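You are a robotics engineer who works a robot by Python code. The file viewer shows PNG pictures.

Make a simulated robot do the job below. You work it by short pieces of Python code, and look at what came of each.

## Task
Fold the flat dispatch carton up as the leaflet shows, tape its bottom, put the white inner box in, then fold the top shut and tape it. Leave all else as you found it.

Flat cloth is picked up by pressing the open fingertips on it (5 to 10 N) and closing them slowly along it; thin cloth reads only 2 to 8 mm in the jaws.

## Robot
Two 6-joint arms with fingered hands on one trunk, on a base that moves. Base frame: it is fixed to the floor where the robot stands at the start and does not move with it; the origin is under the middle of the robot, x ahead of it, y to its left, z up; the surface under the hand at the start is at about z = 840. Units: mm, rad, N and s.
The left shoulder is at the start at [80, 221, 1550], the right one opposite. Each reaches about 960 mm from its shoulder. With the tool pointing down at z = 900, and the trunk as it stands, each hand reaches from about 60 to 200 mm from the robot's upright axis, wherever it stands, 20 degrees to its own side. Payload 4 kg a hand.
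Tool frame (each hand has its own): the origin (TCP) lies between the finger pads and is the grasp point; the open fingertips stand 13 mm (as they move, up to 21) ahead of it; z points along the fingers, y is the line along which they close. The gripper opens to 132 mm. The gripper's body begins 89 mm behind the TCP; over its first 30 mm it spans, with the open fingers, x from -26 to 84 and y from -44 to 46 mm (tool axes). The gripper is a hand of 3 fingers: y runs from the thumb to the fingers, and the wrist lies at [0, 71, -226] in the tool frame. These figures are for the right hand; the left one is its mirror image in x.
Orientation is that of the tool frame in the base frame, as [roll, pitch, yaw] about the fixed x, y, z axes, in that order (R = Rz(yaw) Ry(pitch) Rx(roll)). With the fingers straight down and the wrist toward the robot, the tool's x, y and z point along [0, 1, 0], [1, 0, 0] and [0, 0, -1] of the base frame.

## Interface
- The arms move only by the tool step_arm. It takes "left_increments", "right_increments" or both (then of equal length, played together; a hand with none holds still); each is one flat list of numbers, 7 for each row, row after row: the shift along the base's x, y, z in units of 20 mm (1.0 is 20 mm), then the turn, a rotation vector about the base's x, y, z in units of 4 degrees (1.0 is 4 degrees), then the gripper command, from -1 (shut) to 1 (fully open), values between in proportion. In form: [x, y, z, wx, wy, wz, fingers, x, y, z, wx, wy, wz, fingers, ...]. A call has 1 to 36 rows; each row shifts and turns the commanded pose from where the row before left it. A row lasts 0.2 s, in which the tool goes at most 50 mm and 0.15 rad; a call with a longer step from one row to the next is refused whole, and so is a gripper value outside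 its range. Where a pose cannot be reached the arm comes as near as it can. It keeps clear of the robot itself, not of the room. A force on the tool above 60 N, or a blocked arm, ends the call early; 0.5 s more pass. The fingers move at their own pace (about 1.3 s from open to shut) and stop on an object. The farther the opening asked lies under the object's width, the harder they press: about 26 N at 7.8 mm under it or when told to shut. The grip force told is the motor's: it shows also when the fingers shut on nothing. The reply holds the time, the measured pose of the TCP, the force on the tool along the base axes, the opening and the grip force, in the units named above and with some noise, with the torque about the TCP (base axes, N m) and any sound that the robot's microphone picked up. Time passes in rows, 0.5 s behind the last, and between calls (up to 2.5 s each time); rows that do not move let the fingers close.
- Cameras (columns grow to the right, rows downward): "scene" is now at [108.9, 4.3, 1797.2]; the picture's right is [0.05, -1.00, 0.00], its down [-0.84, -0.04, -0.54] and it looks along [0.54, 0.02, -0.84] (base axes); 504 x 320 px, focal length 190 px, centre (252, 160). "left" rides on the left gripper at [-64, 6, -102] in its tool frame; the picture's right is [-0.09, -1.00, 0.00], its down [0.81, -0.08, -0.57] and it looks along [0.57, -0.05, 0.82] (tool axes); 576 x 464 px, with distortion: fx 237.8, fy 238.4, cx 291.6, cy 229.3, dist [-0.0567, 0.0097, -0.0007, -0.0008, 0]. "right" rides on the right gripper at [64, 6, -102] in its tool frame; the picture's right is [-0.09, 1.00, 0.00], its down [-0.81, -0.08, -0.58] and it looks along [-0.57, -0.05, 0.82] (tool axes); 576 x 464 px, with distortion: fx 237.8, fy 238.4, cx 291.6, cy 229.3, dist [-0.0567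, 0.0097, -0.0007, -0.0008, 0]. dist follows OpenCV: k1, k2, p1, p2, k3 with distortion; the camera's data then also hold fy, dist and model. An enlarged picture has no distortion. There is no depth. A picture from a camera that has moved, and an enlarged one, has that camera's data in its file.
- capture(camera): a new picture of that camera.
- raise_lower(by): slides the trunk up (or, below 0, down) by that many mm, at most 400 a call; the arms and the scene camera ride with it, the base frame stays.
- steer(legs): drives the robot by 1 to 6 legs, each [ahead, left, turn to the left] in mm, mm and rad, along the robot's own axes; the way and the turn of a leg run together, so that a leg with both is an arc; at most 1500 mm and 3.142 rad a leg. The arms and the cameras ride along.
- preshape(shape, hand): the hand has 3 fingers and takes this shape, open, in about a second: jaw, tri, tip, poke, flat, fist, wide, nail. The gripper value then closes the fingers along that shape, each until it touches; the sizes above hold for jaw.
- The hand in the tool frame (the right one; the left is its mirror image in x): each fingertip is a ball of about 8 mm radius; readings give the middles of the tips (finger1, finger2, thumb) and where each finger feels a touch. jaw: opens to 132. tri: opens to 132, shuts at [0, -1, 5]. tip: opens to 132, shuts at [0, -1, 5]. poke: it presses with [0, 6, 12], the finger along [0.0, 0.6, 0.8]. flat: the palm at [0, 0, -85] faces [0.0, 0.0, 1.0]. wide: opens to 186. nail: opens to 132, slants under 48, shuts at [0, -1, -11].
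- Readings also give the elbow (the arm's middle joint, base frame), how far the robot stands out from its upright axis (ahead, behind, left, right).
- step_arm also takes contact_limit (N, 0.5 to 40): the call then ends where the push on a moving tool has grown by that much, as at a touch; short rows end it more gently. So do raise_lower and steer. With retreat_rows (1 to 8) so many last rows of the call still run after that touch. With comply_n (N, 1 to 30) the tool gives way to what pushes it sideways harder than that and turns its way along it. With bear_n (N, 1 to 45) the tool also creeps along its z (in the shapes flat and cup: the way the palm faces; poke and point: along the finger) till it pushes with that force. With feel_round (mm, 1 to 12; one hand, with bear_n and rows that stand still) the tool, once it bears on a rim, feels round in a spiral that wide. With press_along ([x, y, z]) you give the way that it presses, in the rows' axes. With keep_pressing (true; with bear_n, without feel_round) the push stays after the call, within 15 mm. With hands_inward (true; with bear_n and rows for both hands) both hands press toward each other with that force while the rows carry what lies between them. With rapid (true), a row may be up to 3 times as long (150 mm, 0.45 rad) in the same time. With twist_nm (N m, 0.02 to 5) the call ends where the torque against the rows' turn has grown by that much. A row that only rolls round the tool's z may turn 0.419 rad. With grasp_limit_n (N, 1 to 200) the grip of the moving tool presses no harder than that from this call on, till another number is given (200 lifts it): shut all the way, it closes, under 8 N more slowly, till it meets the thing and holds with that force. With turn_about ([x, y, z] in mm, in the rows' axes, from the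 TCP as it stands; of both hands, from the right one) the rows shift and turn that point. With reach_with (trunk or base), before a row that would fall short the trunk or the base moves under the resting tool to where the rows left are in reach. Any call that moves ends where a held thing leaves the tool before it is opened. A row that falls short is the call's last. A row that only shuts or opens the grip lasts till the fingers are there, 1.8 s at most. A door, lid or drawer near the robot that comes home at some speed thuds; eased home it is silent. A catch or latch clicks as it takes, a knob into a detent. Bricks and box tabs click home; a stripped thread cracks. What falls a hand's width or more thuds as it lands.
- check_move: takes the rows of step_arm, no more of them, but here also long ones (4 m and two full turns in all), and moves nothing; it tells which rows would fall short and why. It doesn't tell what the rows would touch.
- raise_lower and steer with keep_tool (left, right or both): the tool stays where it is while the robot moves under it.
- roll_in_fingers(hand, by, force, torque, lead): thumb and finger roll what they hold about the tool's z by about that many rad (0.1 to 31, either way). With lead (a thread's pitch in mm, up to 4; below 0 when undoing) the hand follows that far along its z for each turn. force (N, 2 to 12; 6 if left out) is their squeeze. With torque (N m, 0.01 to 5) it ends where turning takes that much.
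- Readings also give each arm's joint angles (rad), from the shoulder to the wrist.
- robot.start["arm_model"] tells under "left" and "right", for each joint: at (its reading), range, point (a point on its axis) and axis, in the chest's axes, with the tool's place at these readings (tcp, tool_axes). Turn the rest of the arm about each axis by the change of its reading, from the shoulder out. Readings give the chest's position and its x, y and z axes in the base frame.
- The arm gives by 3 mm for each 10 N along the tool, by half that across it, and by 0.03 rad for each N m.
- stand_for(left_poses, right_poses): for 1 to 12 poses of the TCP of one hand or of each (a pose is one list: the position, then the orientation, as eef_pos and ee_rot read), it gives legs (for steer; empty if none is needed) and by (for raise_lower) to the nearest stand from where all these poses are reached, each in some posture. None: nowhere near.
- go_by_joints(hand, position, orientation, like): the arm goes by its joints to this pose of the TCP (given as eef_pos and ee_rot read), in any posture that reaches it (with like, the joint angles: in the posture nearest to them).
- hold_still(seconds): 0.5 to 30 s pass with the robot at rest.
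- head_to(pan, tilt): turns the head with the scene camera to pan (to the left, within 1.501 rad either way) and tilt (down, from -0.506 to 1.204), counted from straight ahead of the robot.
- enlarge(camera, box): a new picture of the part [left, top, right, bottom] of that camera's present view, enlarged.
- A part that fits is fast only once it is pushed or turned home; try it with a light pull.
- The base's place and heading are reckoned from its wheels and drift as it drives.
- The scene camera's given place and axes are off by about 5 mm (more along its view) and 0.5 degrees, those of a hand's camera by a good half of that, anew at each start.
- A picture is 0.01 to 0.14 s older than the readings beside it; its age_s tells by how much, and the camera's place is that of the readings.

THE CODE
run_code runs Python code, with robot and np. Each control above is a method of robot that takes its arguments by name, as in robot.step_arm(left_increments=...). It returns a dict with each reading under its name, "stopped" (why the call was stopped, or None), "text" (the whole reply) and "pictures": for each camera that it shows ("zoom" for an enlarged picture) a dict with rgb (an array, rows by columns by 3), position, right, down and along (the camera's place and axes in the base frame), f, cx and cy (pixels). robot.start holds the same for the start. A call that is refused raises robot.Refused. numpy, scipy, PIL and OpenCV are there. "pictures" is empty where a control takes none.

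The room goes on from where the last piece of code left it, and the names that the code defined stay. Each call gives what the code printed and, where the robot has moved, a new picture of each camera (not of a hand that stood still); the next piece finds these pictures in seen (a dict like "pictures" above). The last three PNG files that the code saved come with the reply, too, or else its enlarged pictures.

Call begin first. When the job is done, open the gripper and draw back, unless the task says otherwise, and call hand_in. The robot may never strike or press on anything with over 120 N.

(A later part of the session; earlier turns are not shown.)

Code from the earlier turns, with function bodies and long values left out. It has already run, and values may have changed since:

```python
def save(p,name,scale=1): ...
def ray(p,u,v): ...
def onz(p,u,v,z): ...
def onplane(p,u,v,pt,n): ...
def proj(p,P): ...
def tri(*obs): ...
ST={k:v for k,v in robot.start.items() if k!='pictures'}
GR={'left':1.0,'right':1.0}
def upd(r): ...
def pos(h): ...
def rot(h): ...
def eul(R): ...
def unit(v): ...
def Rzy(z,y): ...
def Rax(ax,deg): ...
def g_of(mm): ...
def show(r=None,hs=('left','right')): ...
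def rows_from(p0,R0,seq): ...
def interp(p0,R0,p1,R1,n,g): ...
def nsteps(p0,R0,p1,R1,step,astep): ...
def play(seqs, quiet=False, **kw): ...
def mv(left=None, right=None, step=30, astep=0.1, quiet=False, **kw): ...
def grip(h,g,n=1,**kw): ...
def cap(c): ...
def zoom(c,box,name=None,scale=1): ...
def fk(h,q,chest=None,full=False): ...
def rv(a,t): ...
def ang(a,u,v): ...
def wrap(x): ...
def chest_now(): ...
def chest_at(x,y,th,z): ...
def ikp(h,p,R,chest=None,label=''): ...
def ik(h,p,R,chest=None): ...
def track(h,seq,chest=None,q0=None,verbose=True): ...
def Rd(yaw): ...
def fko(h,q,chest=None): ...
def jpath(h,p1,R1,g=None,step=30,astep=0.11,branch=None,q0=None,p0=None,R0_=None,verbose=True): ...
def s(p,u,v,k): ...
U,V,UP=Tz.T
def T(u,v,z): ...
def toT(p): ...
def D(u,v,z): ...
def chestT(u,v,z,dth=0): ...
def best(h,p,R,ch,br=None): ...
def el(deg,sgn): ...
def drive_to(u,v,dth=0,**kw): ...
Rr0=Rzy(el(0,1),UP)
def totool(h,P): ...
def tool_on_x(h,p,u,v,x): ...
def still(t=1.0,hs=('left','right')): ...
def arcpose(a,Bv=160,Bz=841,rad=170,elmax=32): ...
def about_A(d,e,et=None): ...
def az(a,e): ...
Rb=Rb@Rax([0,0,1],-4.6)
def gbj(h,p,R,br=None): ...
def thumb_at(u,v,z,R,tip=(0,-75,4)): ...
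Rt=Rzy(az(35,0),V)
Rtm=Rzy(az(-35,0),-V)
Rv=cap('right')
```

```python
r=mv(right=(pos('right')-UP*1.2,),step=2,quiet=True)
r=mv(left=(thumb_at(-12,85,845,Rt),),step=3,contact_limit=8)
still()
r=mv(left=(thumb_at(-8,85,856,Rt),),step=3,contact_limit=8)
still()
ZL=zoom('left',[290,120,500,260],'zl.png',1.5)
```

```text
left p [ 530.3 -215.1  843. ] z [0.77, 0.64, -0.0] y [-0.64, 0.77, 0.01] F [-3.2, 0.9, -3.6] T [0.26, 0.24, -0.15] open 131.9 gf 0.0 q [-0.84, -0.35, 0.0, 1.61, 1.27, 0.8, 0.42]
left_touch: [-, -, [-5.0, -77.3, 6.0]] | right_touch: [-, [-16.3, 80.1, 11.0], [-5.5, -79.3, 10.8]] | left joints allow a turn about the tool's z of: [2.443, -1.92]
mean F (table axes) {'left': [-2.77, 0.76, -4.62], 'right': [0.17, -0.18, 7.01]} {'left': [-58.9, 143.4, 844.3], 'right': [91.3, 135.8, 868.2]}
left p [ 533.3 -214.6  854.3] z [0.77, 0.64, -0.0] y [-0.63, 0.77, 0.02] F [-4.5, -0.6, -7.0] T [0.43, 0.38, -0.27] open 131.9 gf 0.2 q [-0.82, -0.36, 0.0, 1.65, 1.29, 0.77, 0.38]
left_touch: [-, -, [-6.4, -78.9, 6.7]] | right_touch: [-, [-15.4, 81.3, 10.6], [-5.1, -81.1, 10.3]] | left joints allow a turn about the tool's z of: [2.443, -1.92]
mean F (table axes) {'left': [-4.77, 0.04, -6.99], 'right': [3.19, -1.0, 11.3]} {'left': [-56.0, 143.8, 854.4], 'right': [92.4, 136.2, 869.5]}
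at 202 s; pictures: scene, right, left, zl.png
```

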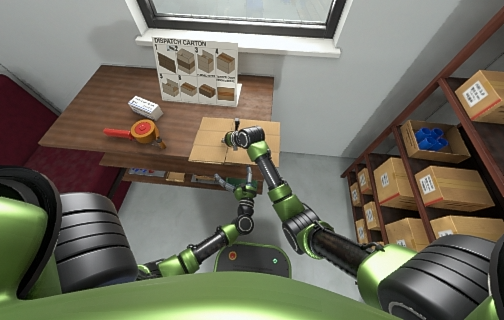

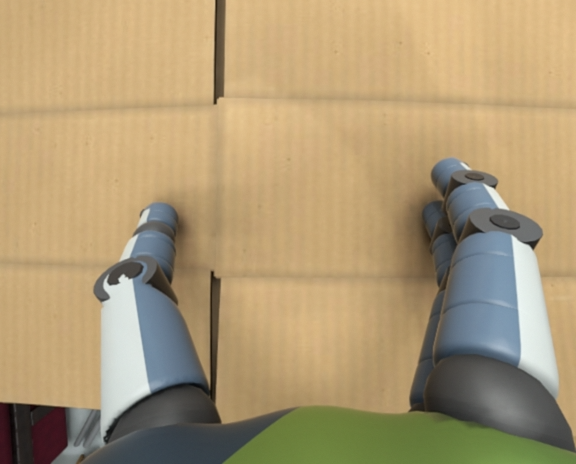

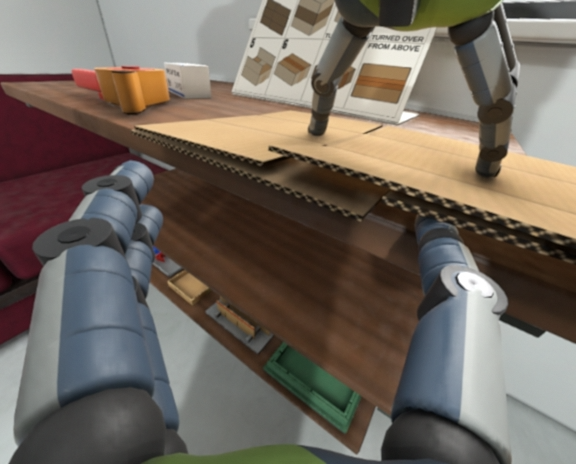

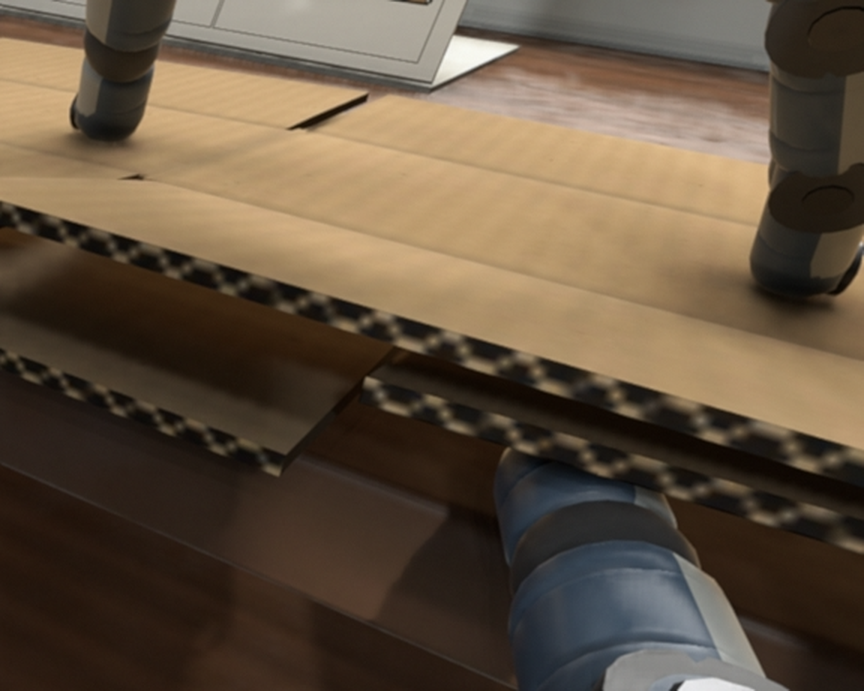

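```python
def tip(h,i): return toT(pos(h)+rot(h)@np.array(ST[h+'_fingertips'][i]))
print(tip('left',2))
r=mv(left=(pos('left')+D(0,8,3),),step=3,contact_limit=10,quiet=True)
r=mv(left=(pos('left')+D(0,50,0),),step=4,contact_limit=12)
still();print(tip('left',2))
ZL=zoom('left',[290,120,500,260],'zl.png',1.5)
```

```text
[-10.   83.5 852.7]
left p [ 529.1 -160.   856.4] z [0.77, 0.63, -0.0] y [-0.63, 0.77, 0.02] F [-0.1, -4.8, -7.3] T [0.46, 0.42, -0.26] open 131.2 gf 0.0 q [-0.62, -0.45, 0.0, 1.72, 1.12, 0.59, 0.52]
left_touch: [-, -, [-4.5, -78.2, 6.8]] | right_touch: [-, [-16.2, 80.2, 10.7], [-5.4, -81.3, 10.5]] | left joints allow a turn about the tool's z of: [2.793, -2.269]
mean F (table axes) {'left': [-0.94, -4.65, -7.97], 'right': [0.9, 4.4, 13.29]} {'left': [-55.9, 198.7, 856.5], 'right': [91.2, 138.2, 871.2]}
[ -9.9 140.1 855.3]
at 208 s; pictures: scene, left, zl.png
```

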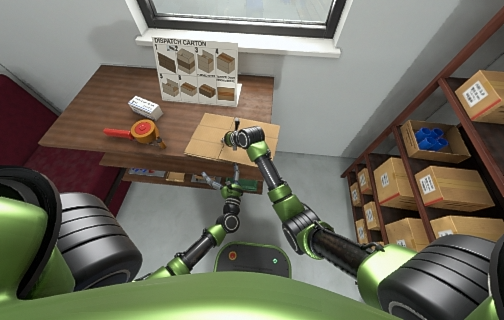

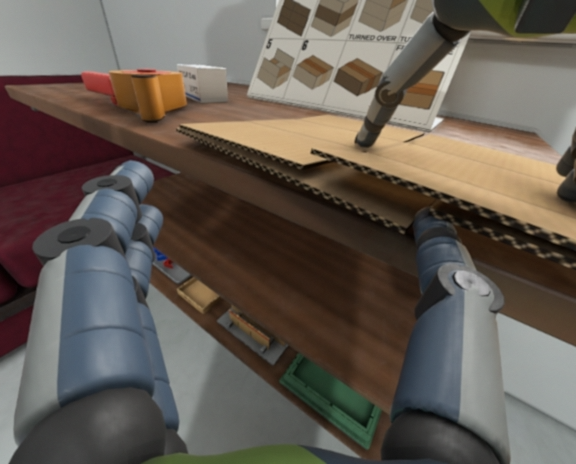

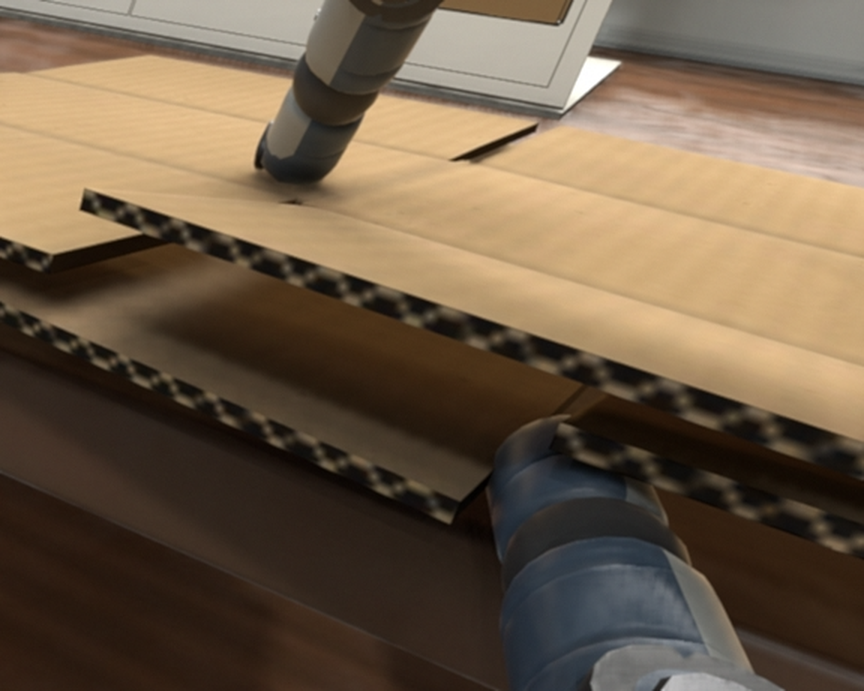

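```python
r=mv(left=(pos('left')+D(3,16,1),),step=2,contact_limit=12)
still();print(tip('left',2))
ZL=zoom('left',[290,120,500,260],'zl.png',1.5)
z=zoom('scene',[170,105,300,190],'zb.png',1.8)
```

```text
left p [ 532.5 -144.6  857.3] z [0.78, 0.63, -0.0] y [-0.63, 0.78, 0.02] F [-3.4, -5.3, -9.2] T [0.53, 0.49, -0.45] open 131.8 gf 0.0 q [-0.54, -0.47, 0.0, 1.73, 1.03, 0.52, 0.6]
left_touch: [-, -, [-4.3, -79.0, 9.0]] | right_touch: [-, [-15.3, 79.5, 11.7], [-4.9, -81.9, 10.2]] | left joints allow a turn about the tool's z of: [0.175, -2.443]
mean F (table axes) {'left': [-3.27, -4.84, -8.56], 'right': [3.27, 5.4, 13.92]} {'left': [-50.8, 213.9, 857.2], 'right': [92.6, 140.1, 872.2]}
[ -5.6 154.7 855.6]
at 211 s; pictures: scene, left, zl.png, zb.png
```

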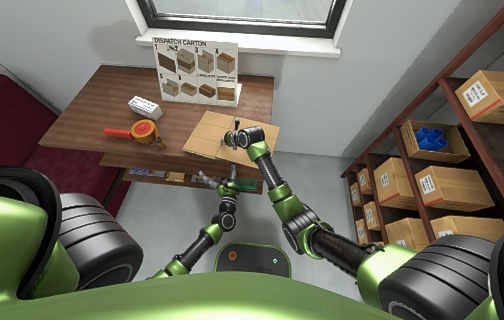

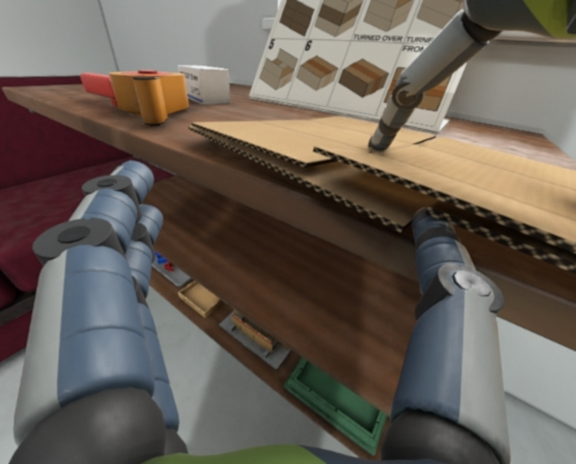

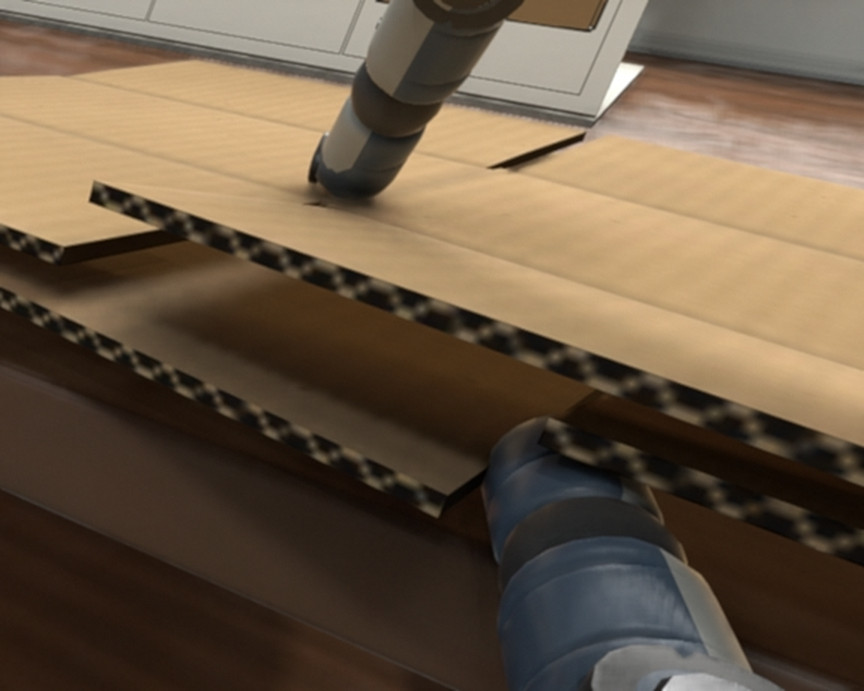

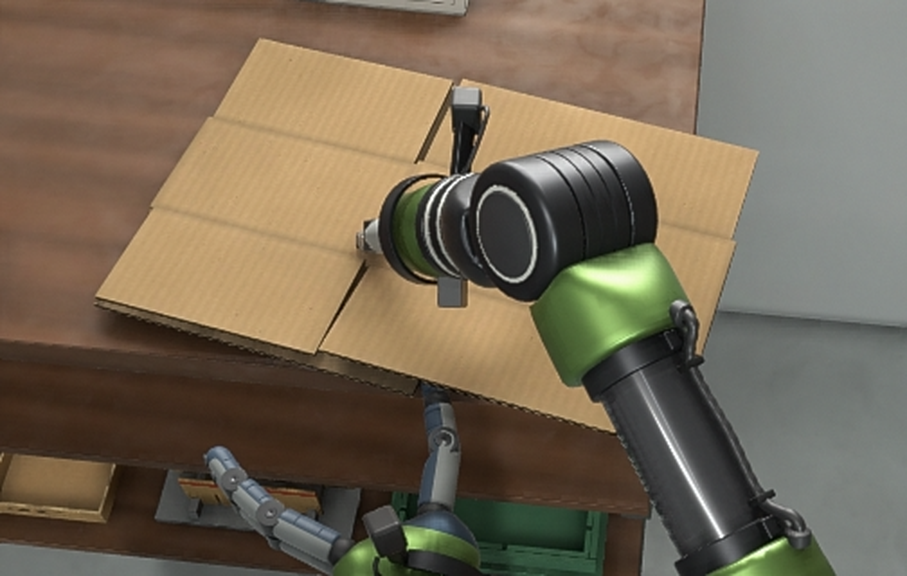

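```python
r=mv(left=(pos('left')+D(-1,-3,8),),right=(pos('right')+D(0,0,-6),),step=1.5,contact_limit=14)
still();print(tip('left',2))
ZL=zoom('left',[290,120,500,260],'zl.png',1.5)
```

```text
STOPPED: stopped in row 6 (right hand): the force on the tool changed by as much as was asked; the commanded pose now lies on the row's line, as far along as the tool got
left p [ 532.8 -143.7  860.4] z [0.77, 0.63, -0.01] y [-0.63, 0.77, 0.06] F [0.0, -1.5, -3.7] T [0.19, 0.19, -0.06] open 130.6 gf 0.1 q [-0.53, -0.47, 0.0, 1.76, 1.12, 0.5, 0.49]
right p [ 682.  -205.4  873.9] z [0.54, 0.06, -0.84] y [0.15, -0.99, 0.02] F [-0.8, 0.9, 3.7] T [0.02, 0.05, -0.09] open 130.4 gf 0.1 q [-0.59, 0.31, 0.0, 1.54, 0.4, -1.09, 1.83]
left_touch: [-, -, [-6.1, -70.6, 6.3]] | right_touch: [-, [-16.3, 80.0, 11.3], [-4.7, -78.3, 10.3]] | left joints allow a turn about the tool's z of: [0.0, -2.618] | right joints allow a turn about the tool's z of: [0.873, -5.236] | stopped in row 6 (right hand): the force on the tool changed by as much as was asked; the commanded pose now lies on the row's line, as far along as the tool got
mean F (table axes) {'left': [-0.49, 0.33, -3.48], 'right': [0.01, -0.9, 4.49]} {'left': [-51.1, 215.4, 860.6], 'right': [92.7, 139.3, 875.0]}
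[ -5.4 157.1 857.2]
at 214 s; pictures: scene, left, zl.png
```

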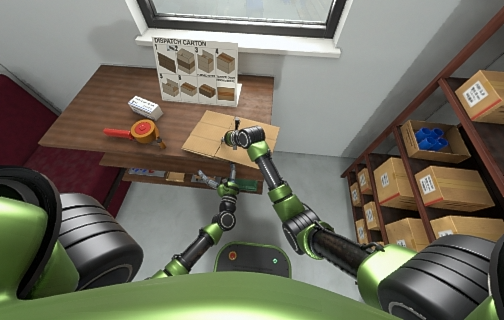

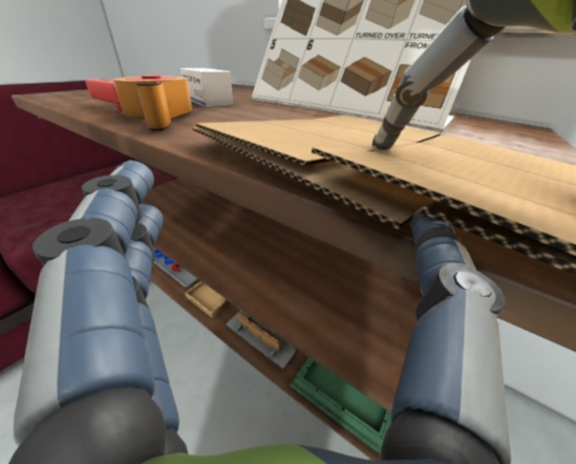

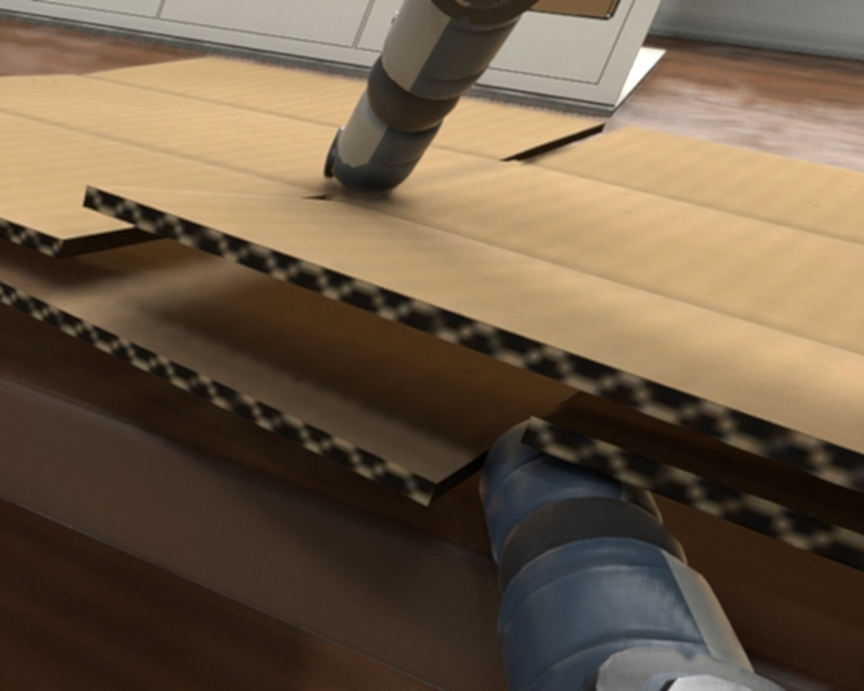

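```python
r=mv(left=(pos('left')+D(0,0,6),),right=(pos('right')+D(0,0,-10),),step=1.5)
still();print(tip('left',2))
ZL=zoom('left',[290,120,500,260],'zl.png',1.5)
```

```text
left p [ 533.  -141.5  864.4] z [0.77, 0.64, -0.01] y [-0.63, 0.77, 0.07] F [-0.5, 1.2, -11.1] T [0.63, 0.65, 0.08] open 131.9 gf 0.1 q [-0.53, -0.48, 0.0, 1.78, 1.16, 0.49, 0.44]
right p [ 685.2 -205.8  873. ] z [0.54, 0.07, -0.84] y [0.15, -0.99, 0.02] F [-0.8, -2.4, 18.7] T [-0.13, 0.06, 0.0] open 131.8 gf 0.1 q [-0.59, 0.31, 0.0, 1.54, 0.4, -1.08, 1.82]
left_touch: [-, -, [-6.3, -80.5, 7.3]] | right_touch: [-, [-16.8, 81.6, 10.0], [-5.1, -83.9, 9.0]] | left joints allow a turn about the tool's z of: [0.0, -2.618] | right joints allow a turn about the tool's z of: [0.873, -5.236]
mean F (table axes) {'left': [0.54, 0.35, -11.84], 'right': [-0.77, -1.69, 19.06]} {'left': [-50.3, 216.4, 864.4], 'right': [95.6, 139.4, 873.4]}
[ -4.8 157.8 859.7]
at 217 s; pictures: scene, left, zl.png
```

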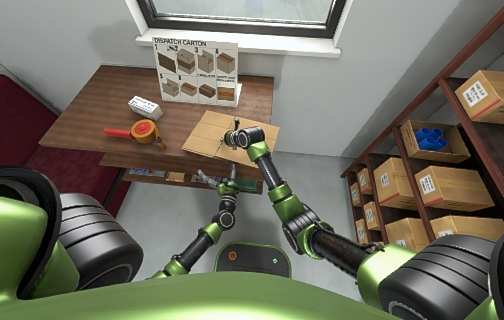

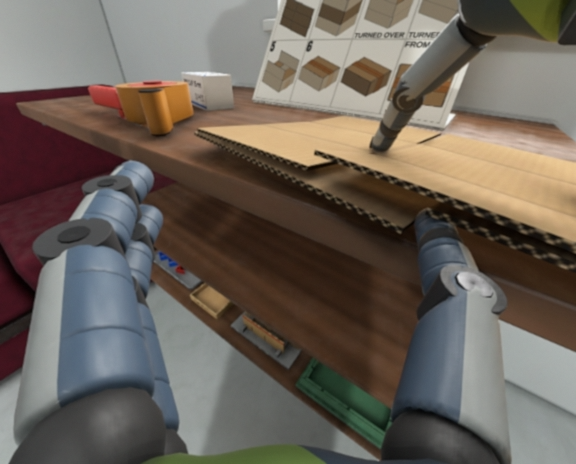

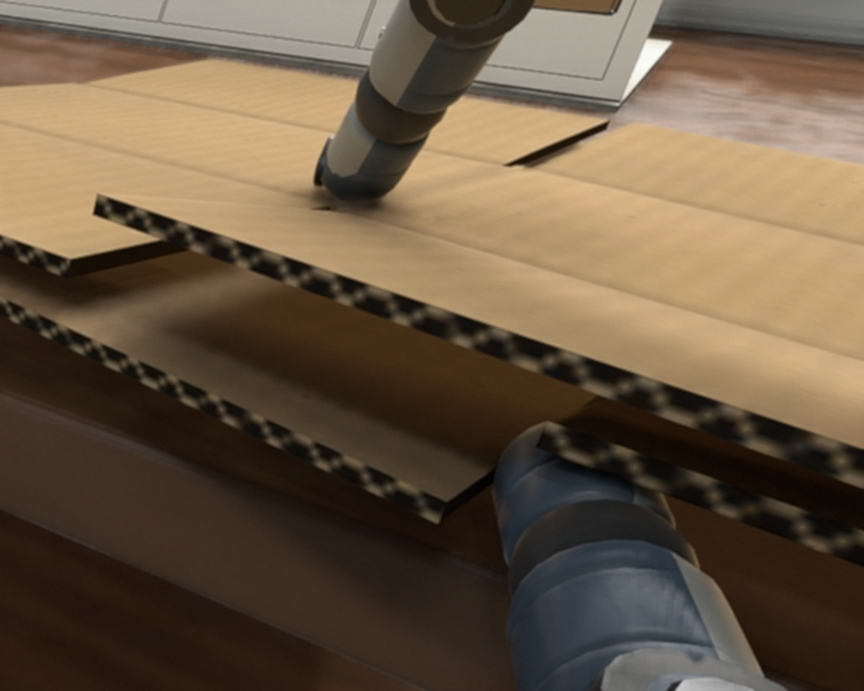

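```python
def roll_about(h,ptool,axis,deg,shift,n,g=None,wig=None):
    p0,R0_=pos(h),rot(h);c=p0+R0_@np.array(ptool,float);seq=[]
    for i in range(1,n+1):
        R=Rax(axis,deg*i/n)@R0_ if deg else R0_;cc=c+np.array(shift)*i/n
        if wig is not None and i<n: cc=cc+wig*(1 if (i//2)%2==0 else -1)
        seq.append((cc-R@np.array(ptool,float),R,GR[h] if g is None else g))
    return seq
seq=roll_about('left',[0,-75,4],az(10,0),40,D(1,11,3),14)
print(toT(seq[-1][0]+seq[-1][1]@np.array([0,75,4])))
track('left',seq)
print(robot.check_move(left_increments=rows_from(pos('left'),rot('left'),seq))['text'])
```

```text
[-81.7 253.4 957.6]
left min margin 0.67 at 8/14 [-0.53, -0.48, 0.0, 1.84, 1.53, 0.48, -0.34] jump 0.10 end [-0.54, -0.48, 0.0, 1.86, 1.67, 0.54, -0.72]
every row is in reach
left fingertips at the last pose, as now bent (base frame): [[501.0, -116.0, 968.0], [497.0, -101.0, 950.0], [583.0, -189.0, 867.0]]
at 217 s; pictures: scene
```

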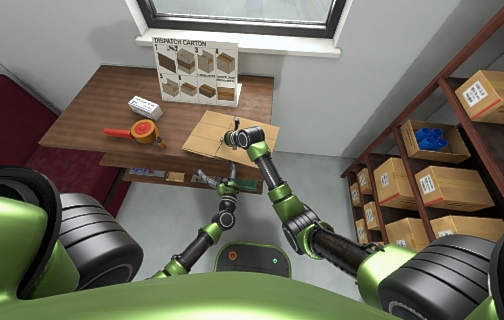

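```python
r=play({'left':seq})
still();print(tip('left',2))
ZL=zoom('left',[290,120,500,260],'zl.png',1.5)
```

```text
left p [ 534.4 -152.9  908.4] z [0.8, 0.54, 0.25] y [-0.56, 0.54, 0.63] F [1.6, -3.6, -12.2] T [0.25, 0.53, -0.08] open 131.9 gf 0.0 q [-0.55, -0.49, 0.0, 1.86, 1.65, 0.54, -0.69]
left_touch: [-, -, [-1.1, -75.6, 7.4]] | right_touch: [-, [-16.8, 79.6, 10.9], [-4.7, -84.2, 9.2]] | left joints allow a turn about the tool's z of: [2.618, -0.175]
mean F (table axes) {'left': [1.89, -4.06, -12.26], 'right': [-0.04, 1.5, 20.14]} {'left': [-49.4, 205.1, 908.3], 'right': [96.2, 141.4, 873.7]}
[ -7.1 163.6 861.8]
at 222 s; pictures: scene, left, zl.png
```

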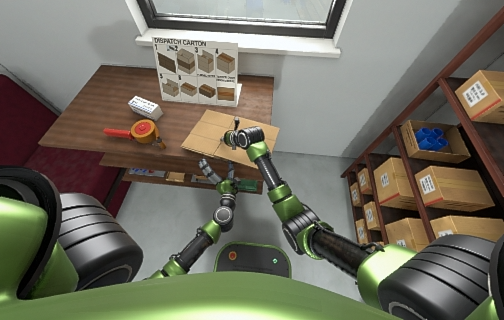

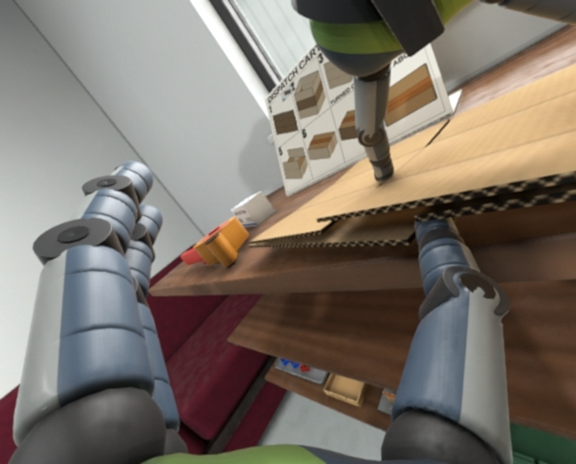

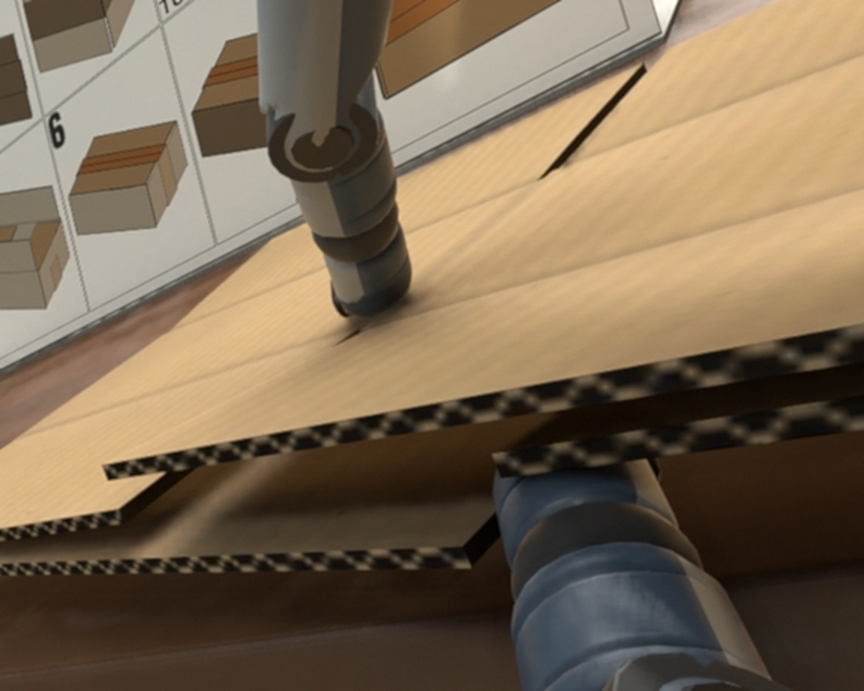

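```python
for k in range(2):
    r=mv(left=(pos('left')+D(0,-2,3),),right=(pos('right')+D(0,0,-4),),step=1.5,quiet=True)
    still(0.6);print(tip('left',2))
ZL=zoom('left',[290,120,500,260],'zl.png',1.5)
```

```text
mean F (table axes) {'left': [2.27, -1.66, -15.46], 'right': [-3.85, 0.86, 28.31]} {'left': [-48.5, 206.7, 910.3], 'right': [94.0, 142.5, 874.6]}
[ -6.1 165.9 863.4]
mean F (table axes) {'left': [1.76, 1.29, -20.06], 'right': [-2.87, -1.64, 38.54]} {'left': [-49.5, 202.9, 913.5], 'right': [95.8, 140.7, 876.7]}
[ -7.3 162.5 866.1]
at 225 s; pictures: scene, left, zl.png
```

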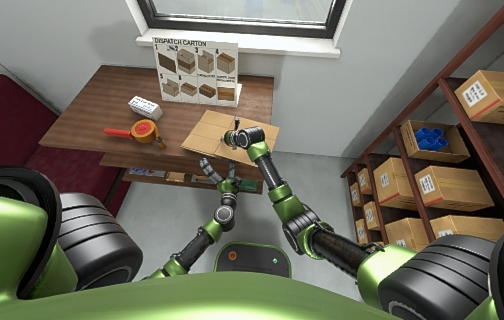

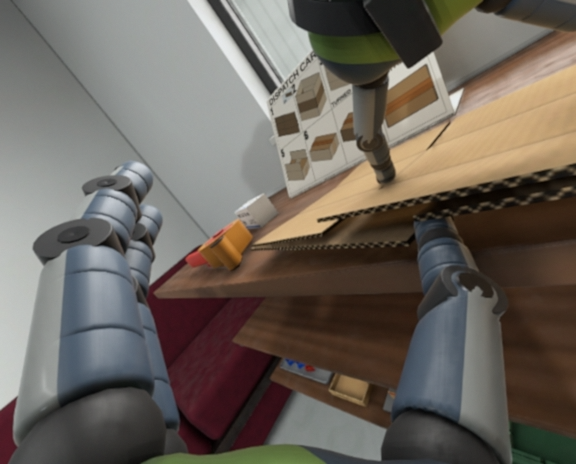

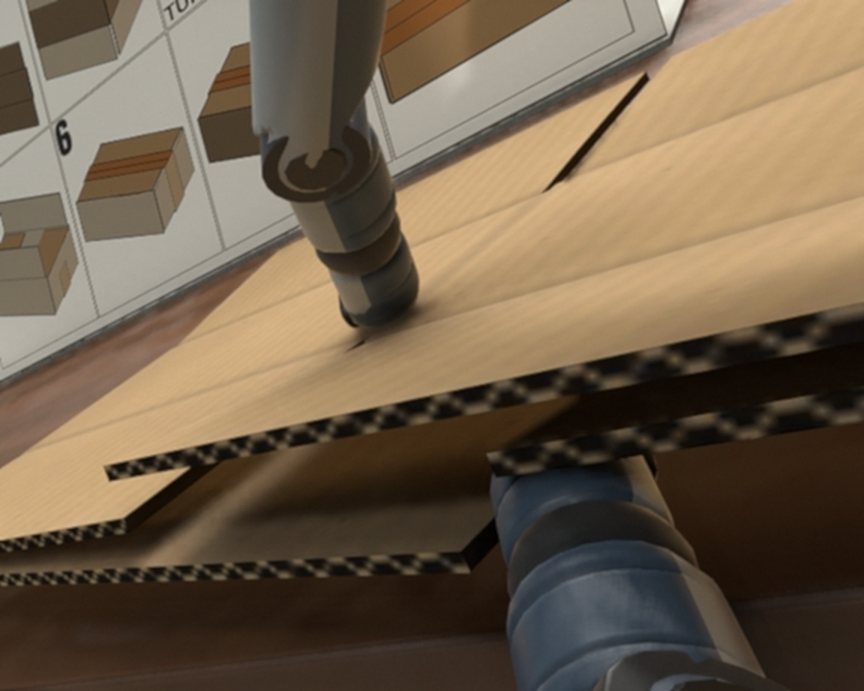

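```python
r=mv(left=(pos('left')+D(0,-1,-8),),right=(pos('right')+D(0,0,8),),step=2,quiet=True)
still(0.6);print(tip('left',2))
r=mv(left=(pos('left')+D(0,0,-8),),step=2,quiet=True)
still(0.6);print(tip('left',2))
r=mv(left=(pos('left')+D(-12,0,-6),),step=2,quiet=True)
still(0.6);print(tip('left',2))
r=mv(left=(pos('left')+D(-35,0,0),),step=4,quiet=True)
still(0.6);print(tip('left',2))
ZL=zoom('left',[290,100,500,240],'zl.png',1.5)
z=zoom('scene',[170,105,300,190],'zb.png',1.8)
```

```text
mean F (table axes) {'left': [-2.03, 0.13, -10.31], 'right': [0.57, -0.37, 19.65]} {'left': [-48.5, 202.4, 907.9], 'right': [93.8, 140.9, 874.7]}
[ -6.3 162.  862.6]
mean F (table axes) {'left': [-3.76, 1.38, -6.75], 'right': [1.47, -0.2, 14.79]} {'left': [-47.2, 200.6, 900.5], 'right': [95.1, 139.5, 871.7]}
[ -5.6 159.6 854.8]
mean F (table axes) {'left': [1.61, -0.55, -4.86], 'right': [-0.02, 1.0, 10.82]} {'left': [-59.1, 203.6, 896.3], 'right': [95.1, 141.3, 870.0]}
[-16.9 161.5 851.1]
mean F (table axes) {'left': [-0.02, -0.21, -0.07], 'right': [0.37, 0.98, 7.24]} {'left': [-94.1, 203.9, 895.9], 'right': [93.0, 140.7, 868.2]}
[-51.8 161.4 851.1]
at 235 s; pictures: scene, right, left, zl.png, zb.png
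```

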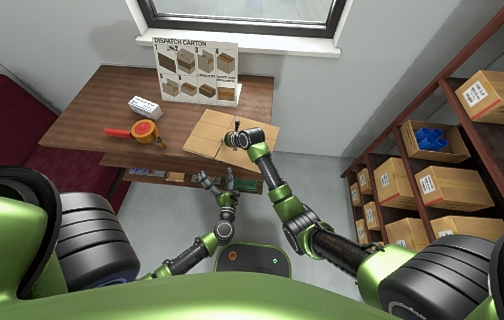

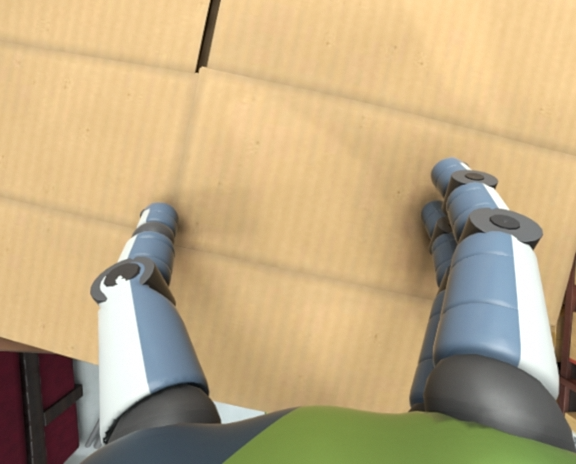

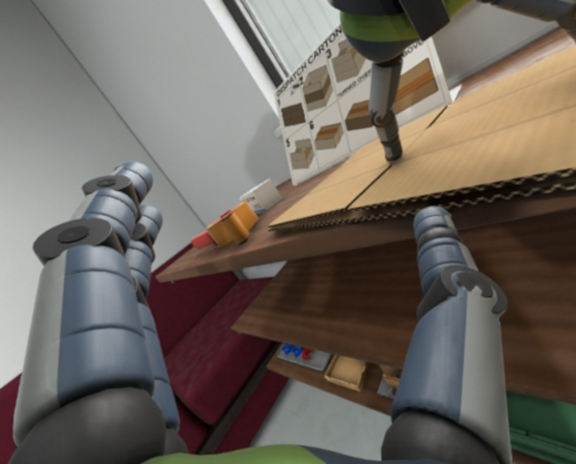

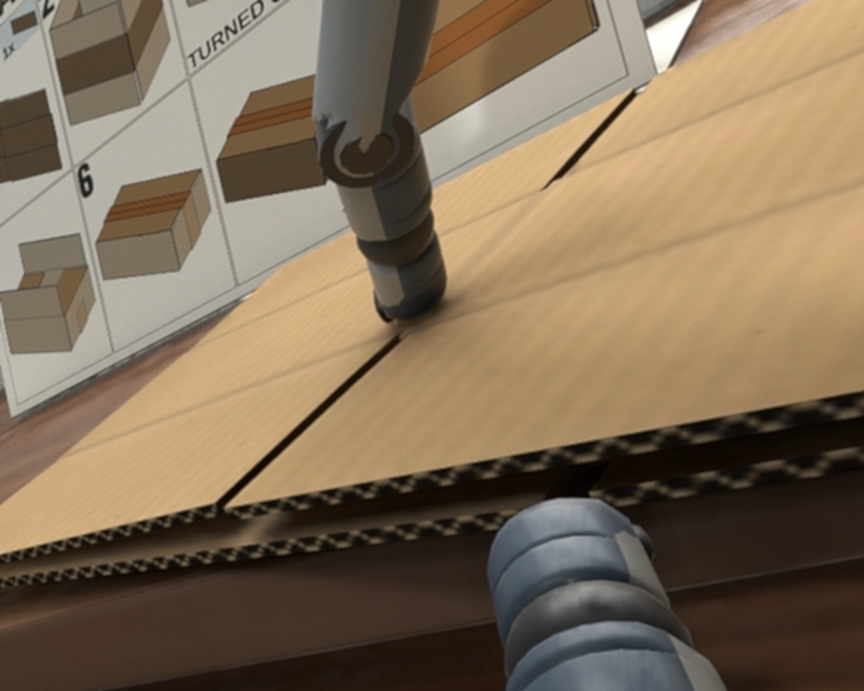

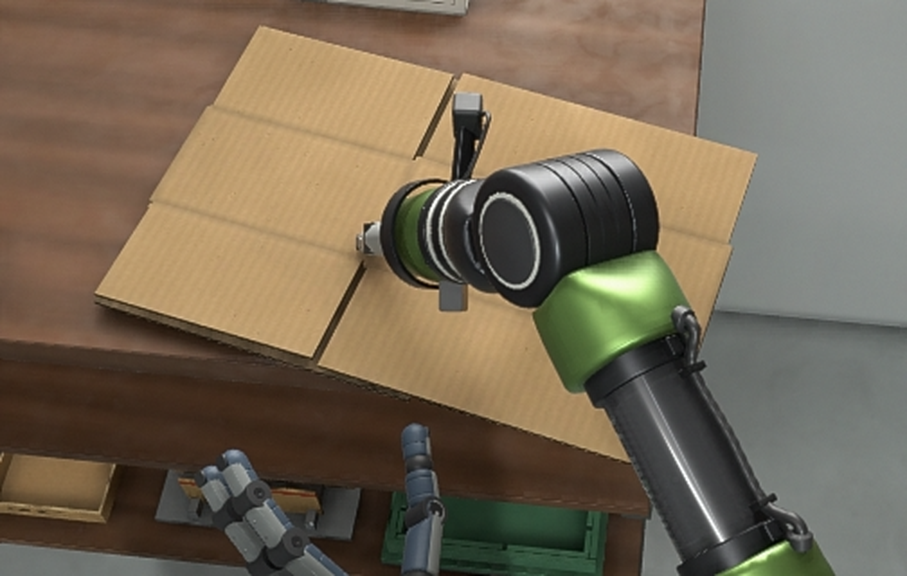

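```python
r=mv(left=(thumb_at(-150,160,860,Rt),Rt),right=(T(95,140,900),Rb),step=15,quiet=True)
r=mv(right=(T(290,165,900),),step=25,quiet=True)
Rv=cap('right');save(Rv,'rv.png',1.3)
```

```text
at 240 s; pictures: scene, right, left, rv.png
```

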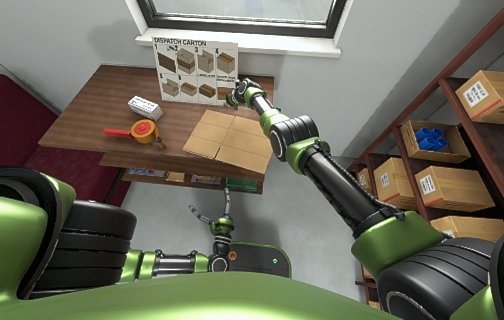

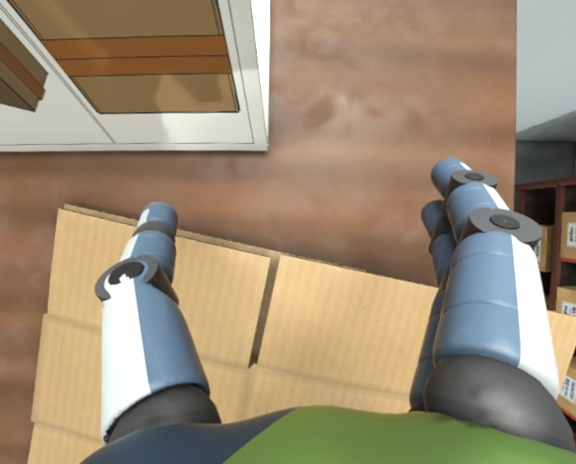

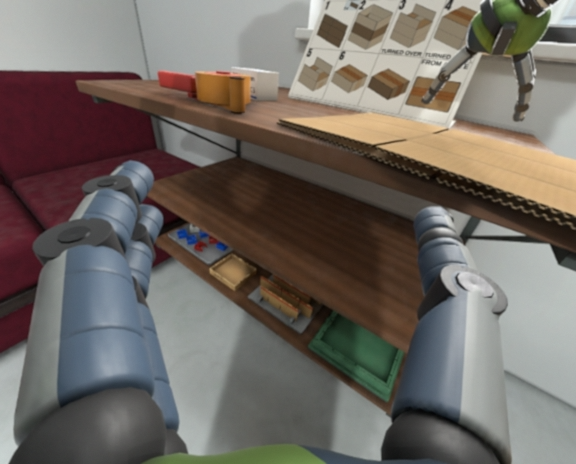

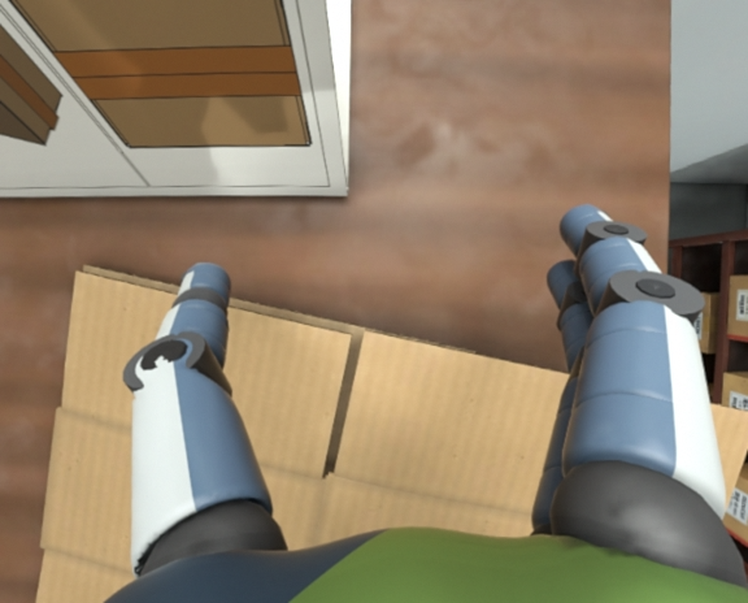

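```python
print(toT(onz(Rv,65,205,844)),toT(onz(Rv,280,254,854)),toT(onz(Rv,574,316,854)))
r=mv(right=(T(300,175,857.5),),step=8,contact_limit=4,quiet=True)
r=mv(right=(T(225,175,857.5),),step=5,contact_limit=5)
z=zoom('scene',[170,105,300,190],'zb.png',1.5)
```

```text
[299.1 337.4 844. ] [261.5 170.  854. ] [209.8 -53.2 854. ]
STOPPED: stopped in row 16 (right hand): the force on the tool changed by as much as was asked; the commanded pose now lies on the row's line, as far along as the tool got
right p [ 818.2 -156.3  864.9] z [0.53, 0.04, -0.85] y [0.15, -0.99, 0.05] F [-2.0, 0.4, 3.3] T [-0.15, 0.01, -0.05] open 131.1 gf 0.0 q [-0.52, 0.79, 0.0, 0.74, 0.53, -0.86, 1.59]
right_touch: [-, [-16.3, 80.9, 10.2], [-5.4, -75.4, 11.1]] | right joints allow a turn about the tool's z of: [0.698, -0.524] | stopped in row 16 (right hand): the force on the tool changed by as much as was asked; the commanded pose now lies on the row's line, as far along as the tool got
at 245 s; pictures: scene, right, zb.png
```

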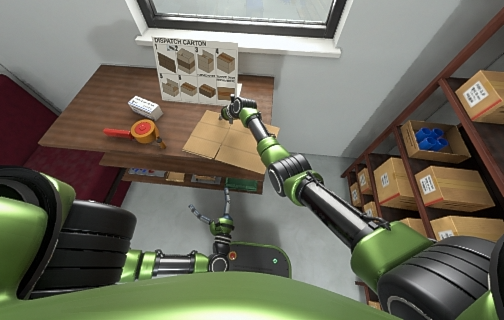

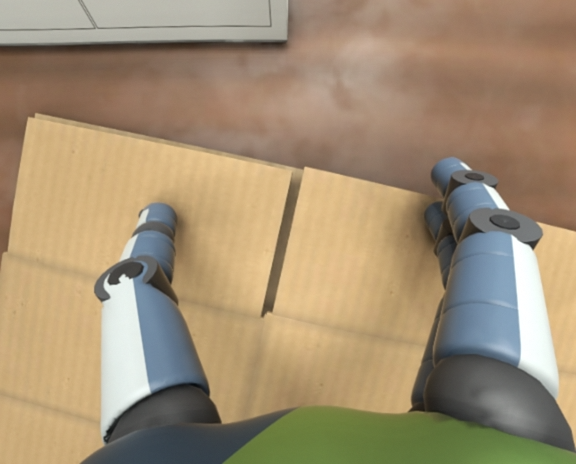

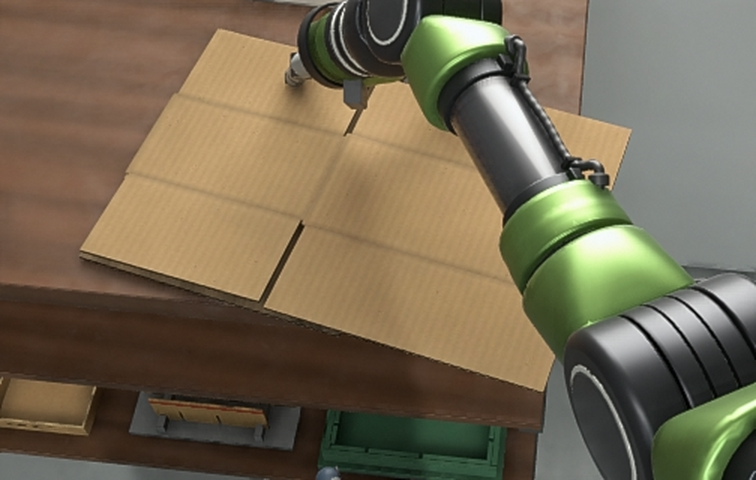

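```python
_play=play
def play(seqs,quiet=False,**kw):
    r=_play(seqs,quiet=True,**kw)
    bad=[l for l in r['text'].split('\n') if 'out of reach' in l or 'sound' in l.lower() or 'heard' in l.lower()]
    if bad: print('!!',bad)
    if not quiet and not r['stopped']: show(r,tuple(seqs))
    return r
r=mv(right=(T(200,150,920),Rb),left=(thumb_at(-150,160,950,Rt),),quiet=True)
r=drive_to(-430,130)
track('right',interp(pos('right'),rot('right'),T(300,175,857),Rb,10,1))
r=mv(right=(T(300,175,890),Rb),step=25,quiet=True)
r=mv(right=(T(300,175,857),),step=8,contact_limit=4)
print(toT(pos('right')))
```

```text
left p [458.5 -31.6 949.1] z [0.77, 0.64, 0.0] y [-0.64, 0.77, -0.0] F [0.1, -0.1, -1.0] T [-0.01, 0.0, 0.01] open 131.9 gf 0.1 q [-1.49, -0.78, 0.0, 2.14, 1.54, 1.41, 0.21]
right p [861.9 -67.2 917.8] z [0.53, 0.05, -0.85] y [0.15, -0.99, 0.04] F [0.5, 1.3, -0.3] T [-0.01, -0.01, 0.06] open 131.9 gf 0.1 q [-0.5, 0.62, 0.0, 1.2, 0.45, -1.11, 1.73]
[162.3, -258.4, 0.077]
right min margin 0.90 at 0/10 [-0.49, 0.61, 0.0, 1.19, 0.47, -1.11, 1.71] jump 0.02 end [-0.35, 0.54, 0.0, 1.15, 0.58, -1.08, 1.51]
right p [ 887.1 -151.4  856.2] z [0.53, 0.05, -0.85] y [0.15, -0.99, 0.04] F [-0.4, 0.5, 0.1] T [0.01, 0.02, -0.02] open 131.9 gf 0.0 q [-0.36, 0.55, 0.0, 1.14, 0.58, -1.07, 1.52]
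right joints allow a turn about the tool's z of: [1.047, -5.061]
[301.6 176.  856.2]
at 251 s; pictures: scene, right, left
```

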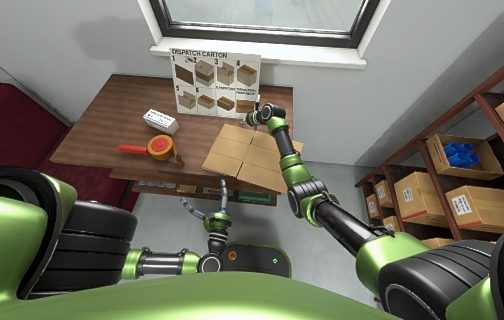

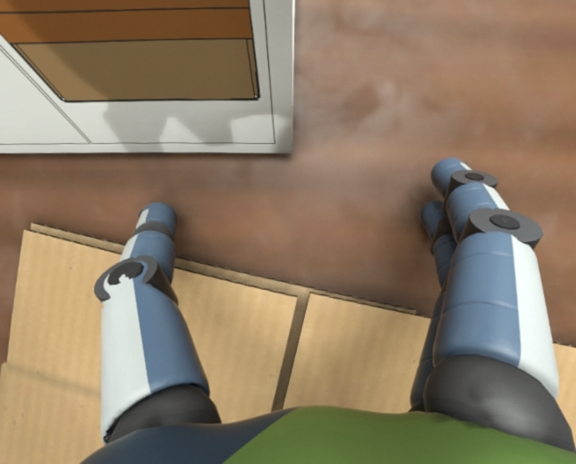

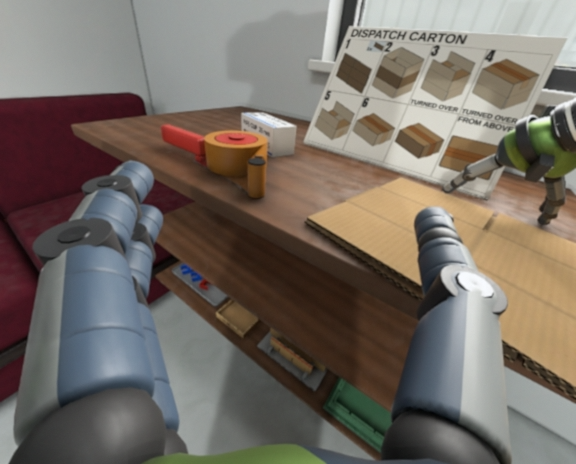

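```python
r=mv(right=(T(225,178,857),),step=5,contact_limit=5)
z=zoom('scene',[180,110,320,210],'zb.png',1.5)
```

```text
right p [ 809.2 -154.3  861.4] z [0.53, 0.05, -0.85] y [0.15, -0.99, 0.04] F [0.2, 0.7, 0.6] T [0.04, 0.01, -0.02] open 131.9 gf 0.1 q [-0.42, 0.34, 0.0, 1.47, 0.51, -1.15, 1.64]
right_touch: [-, [-19.3, 71.5, 1.8], [-8.5, -75.2, 2.7]] | right joints allow a turn about the tool's z of: [1.047, -5.061]
at 255 s; pictures: scene, right, zb.png
```

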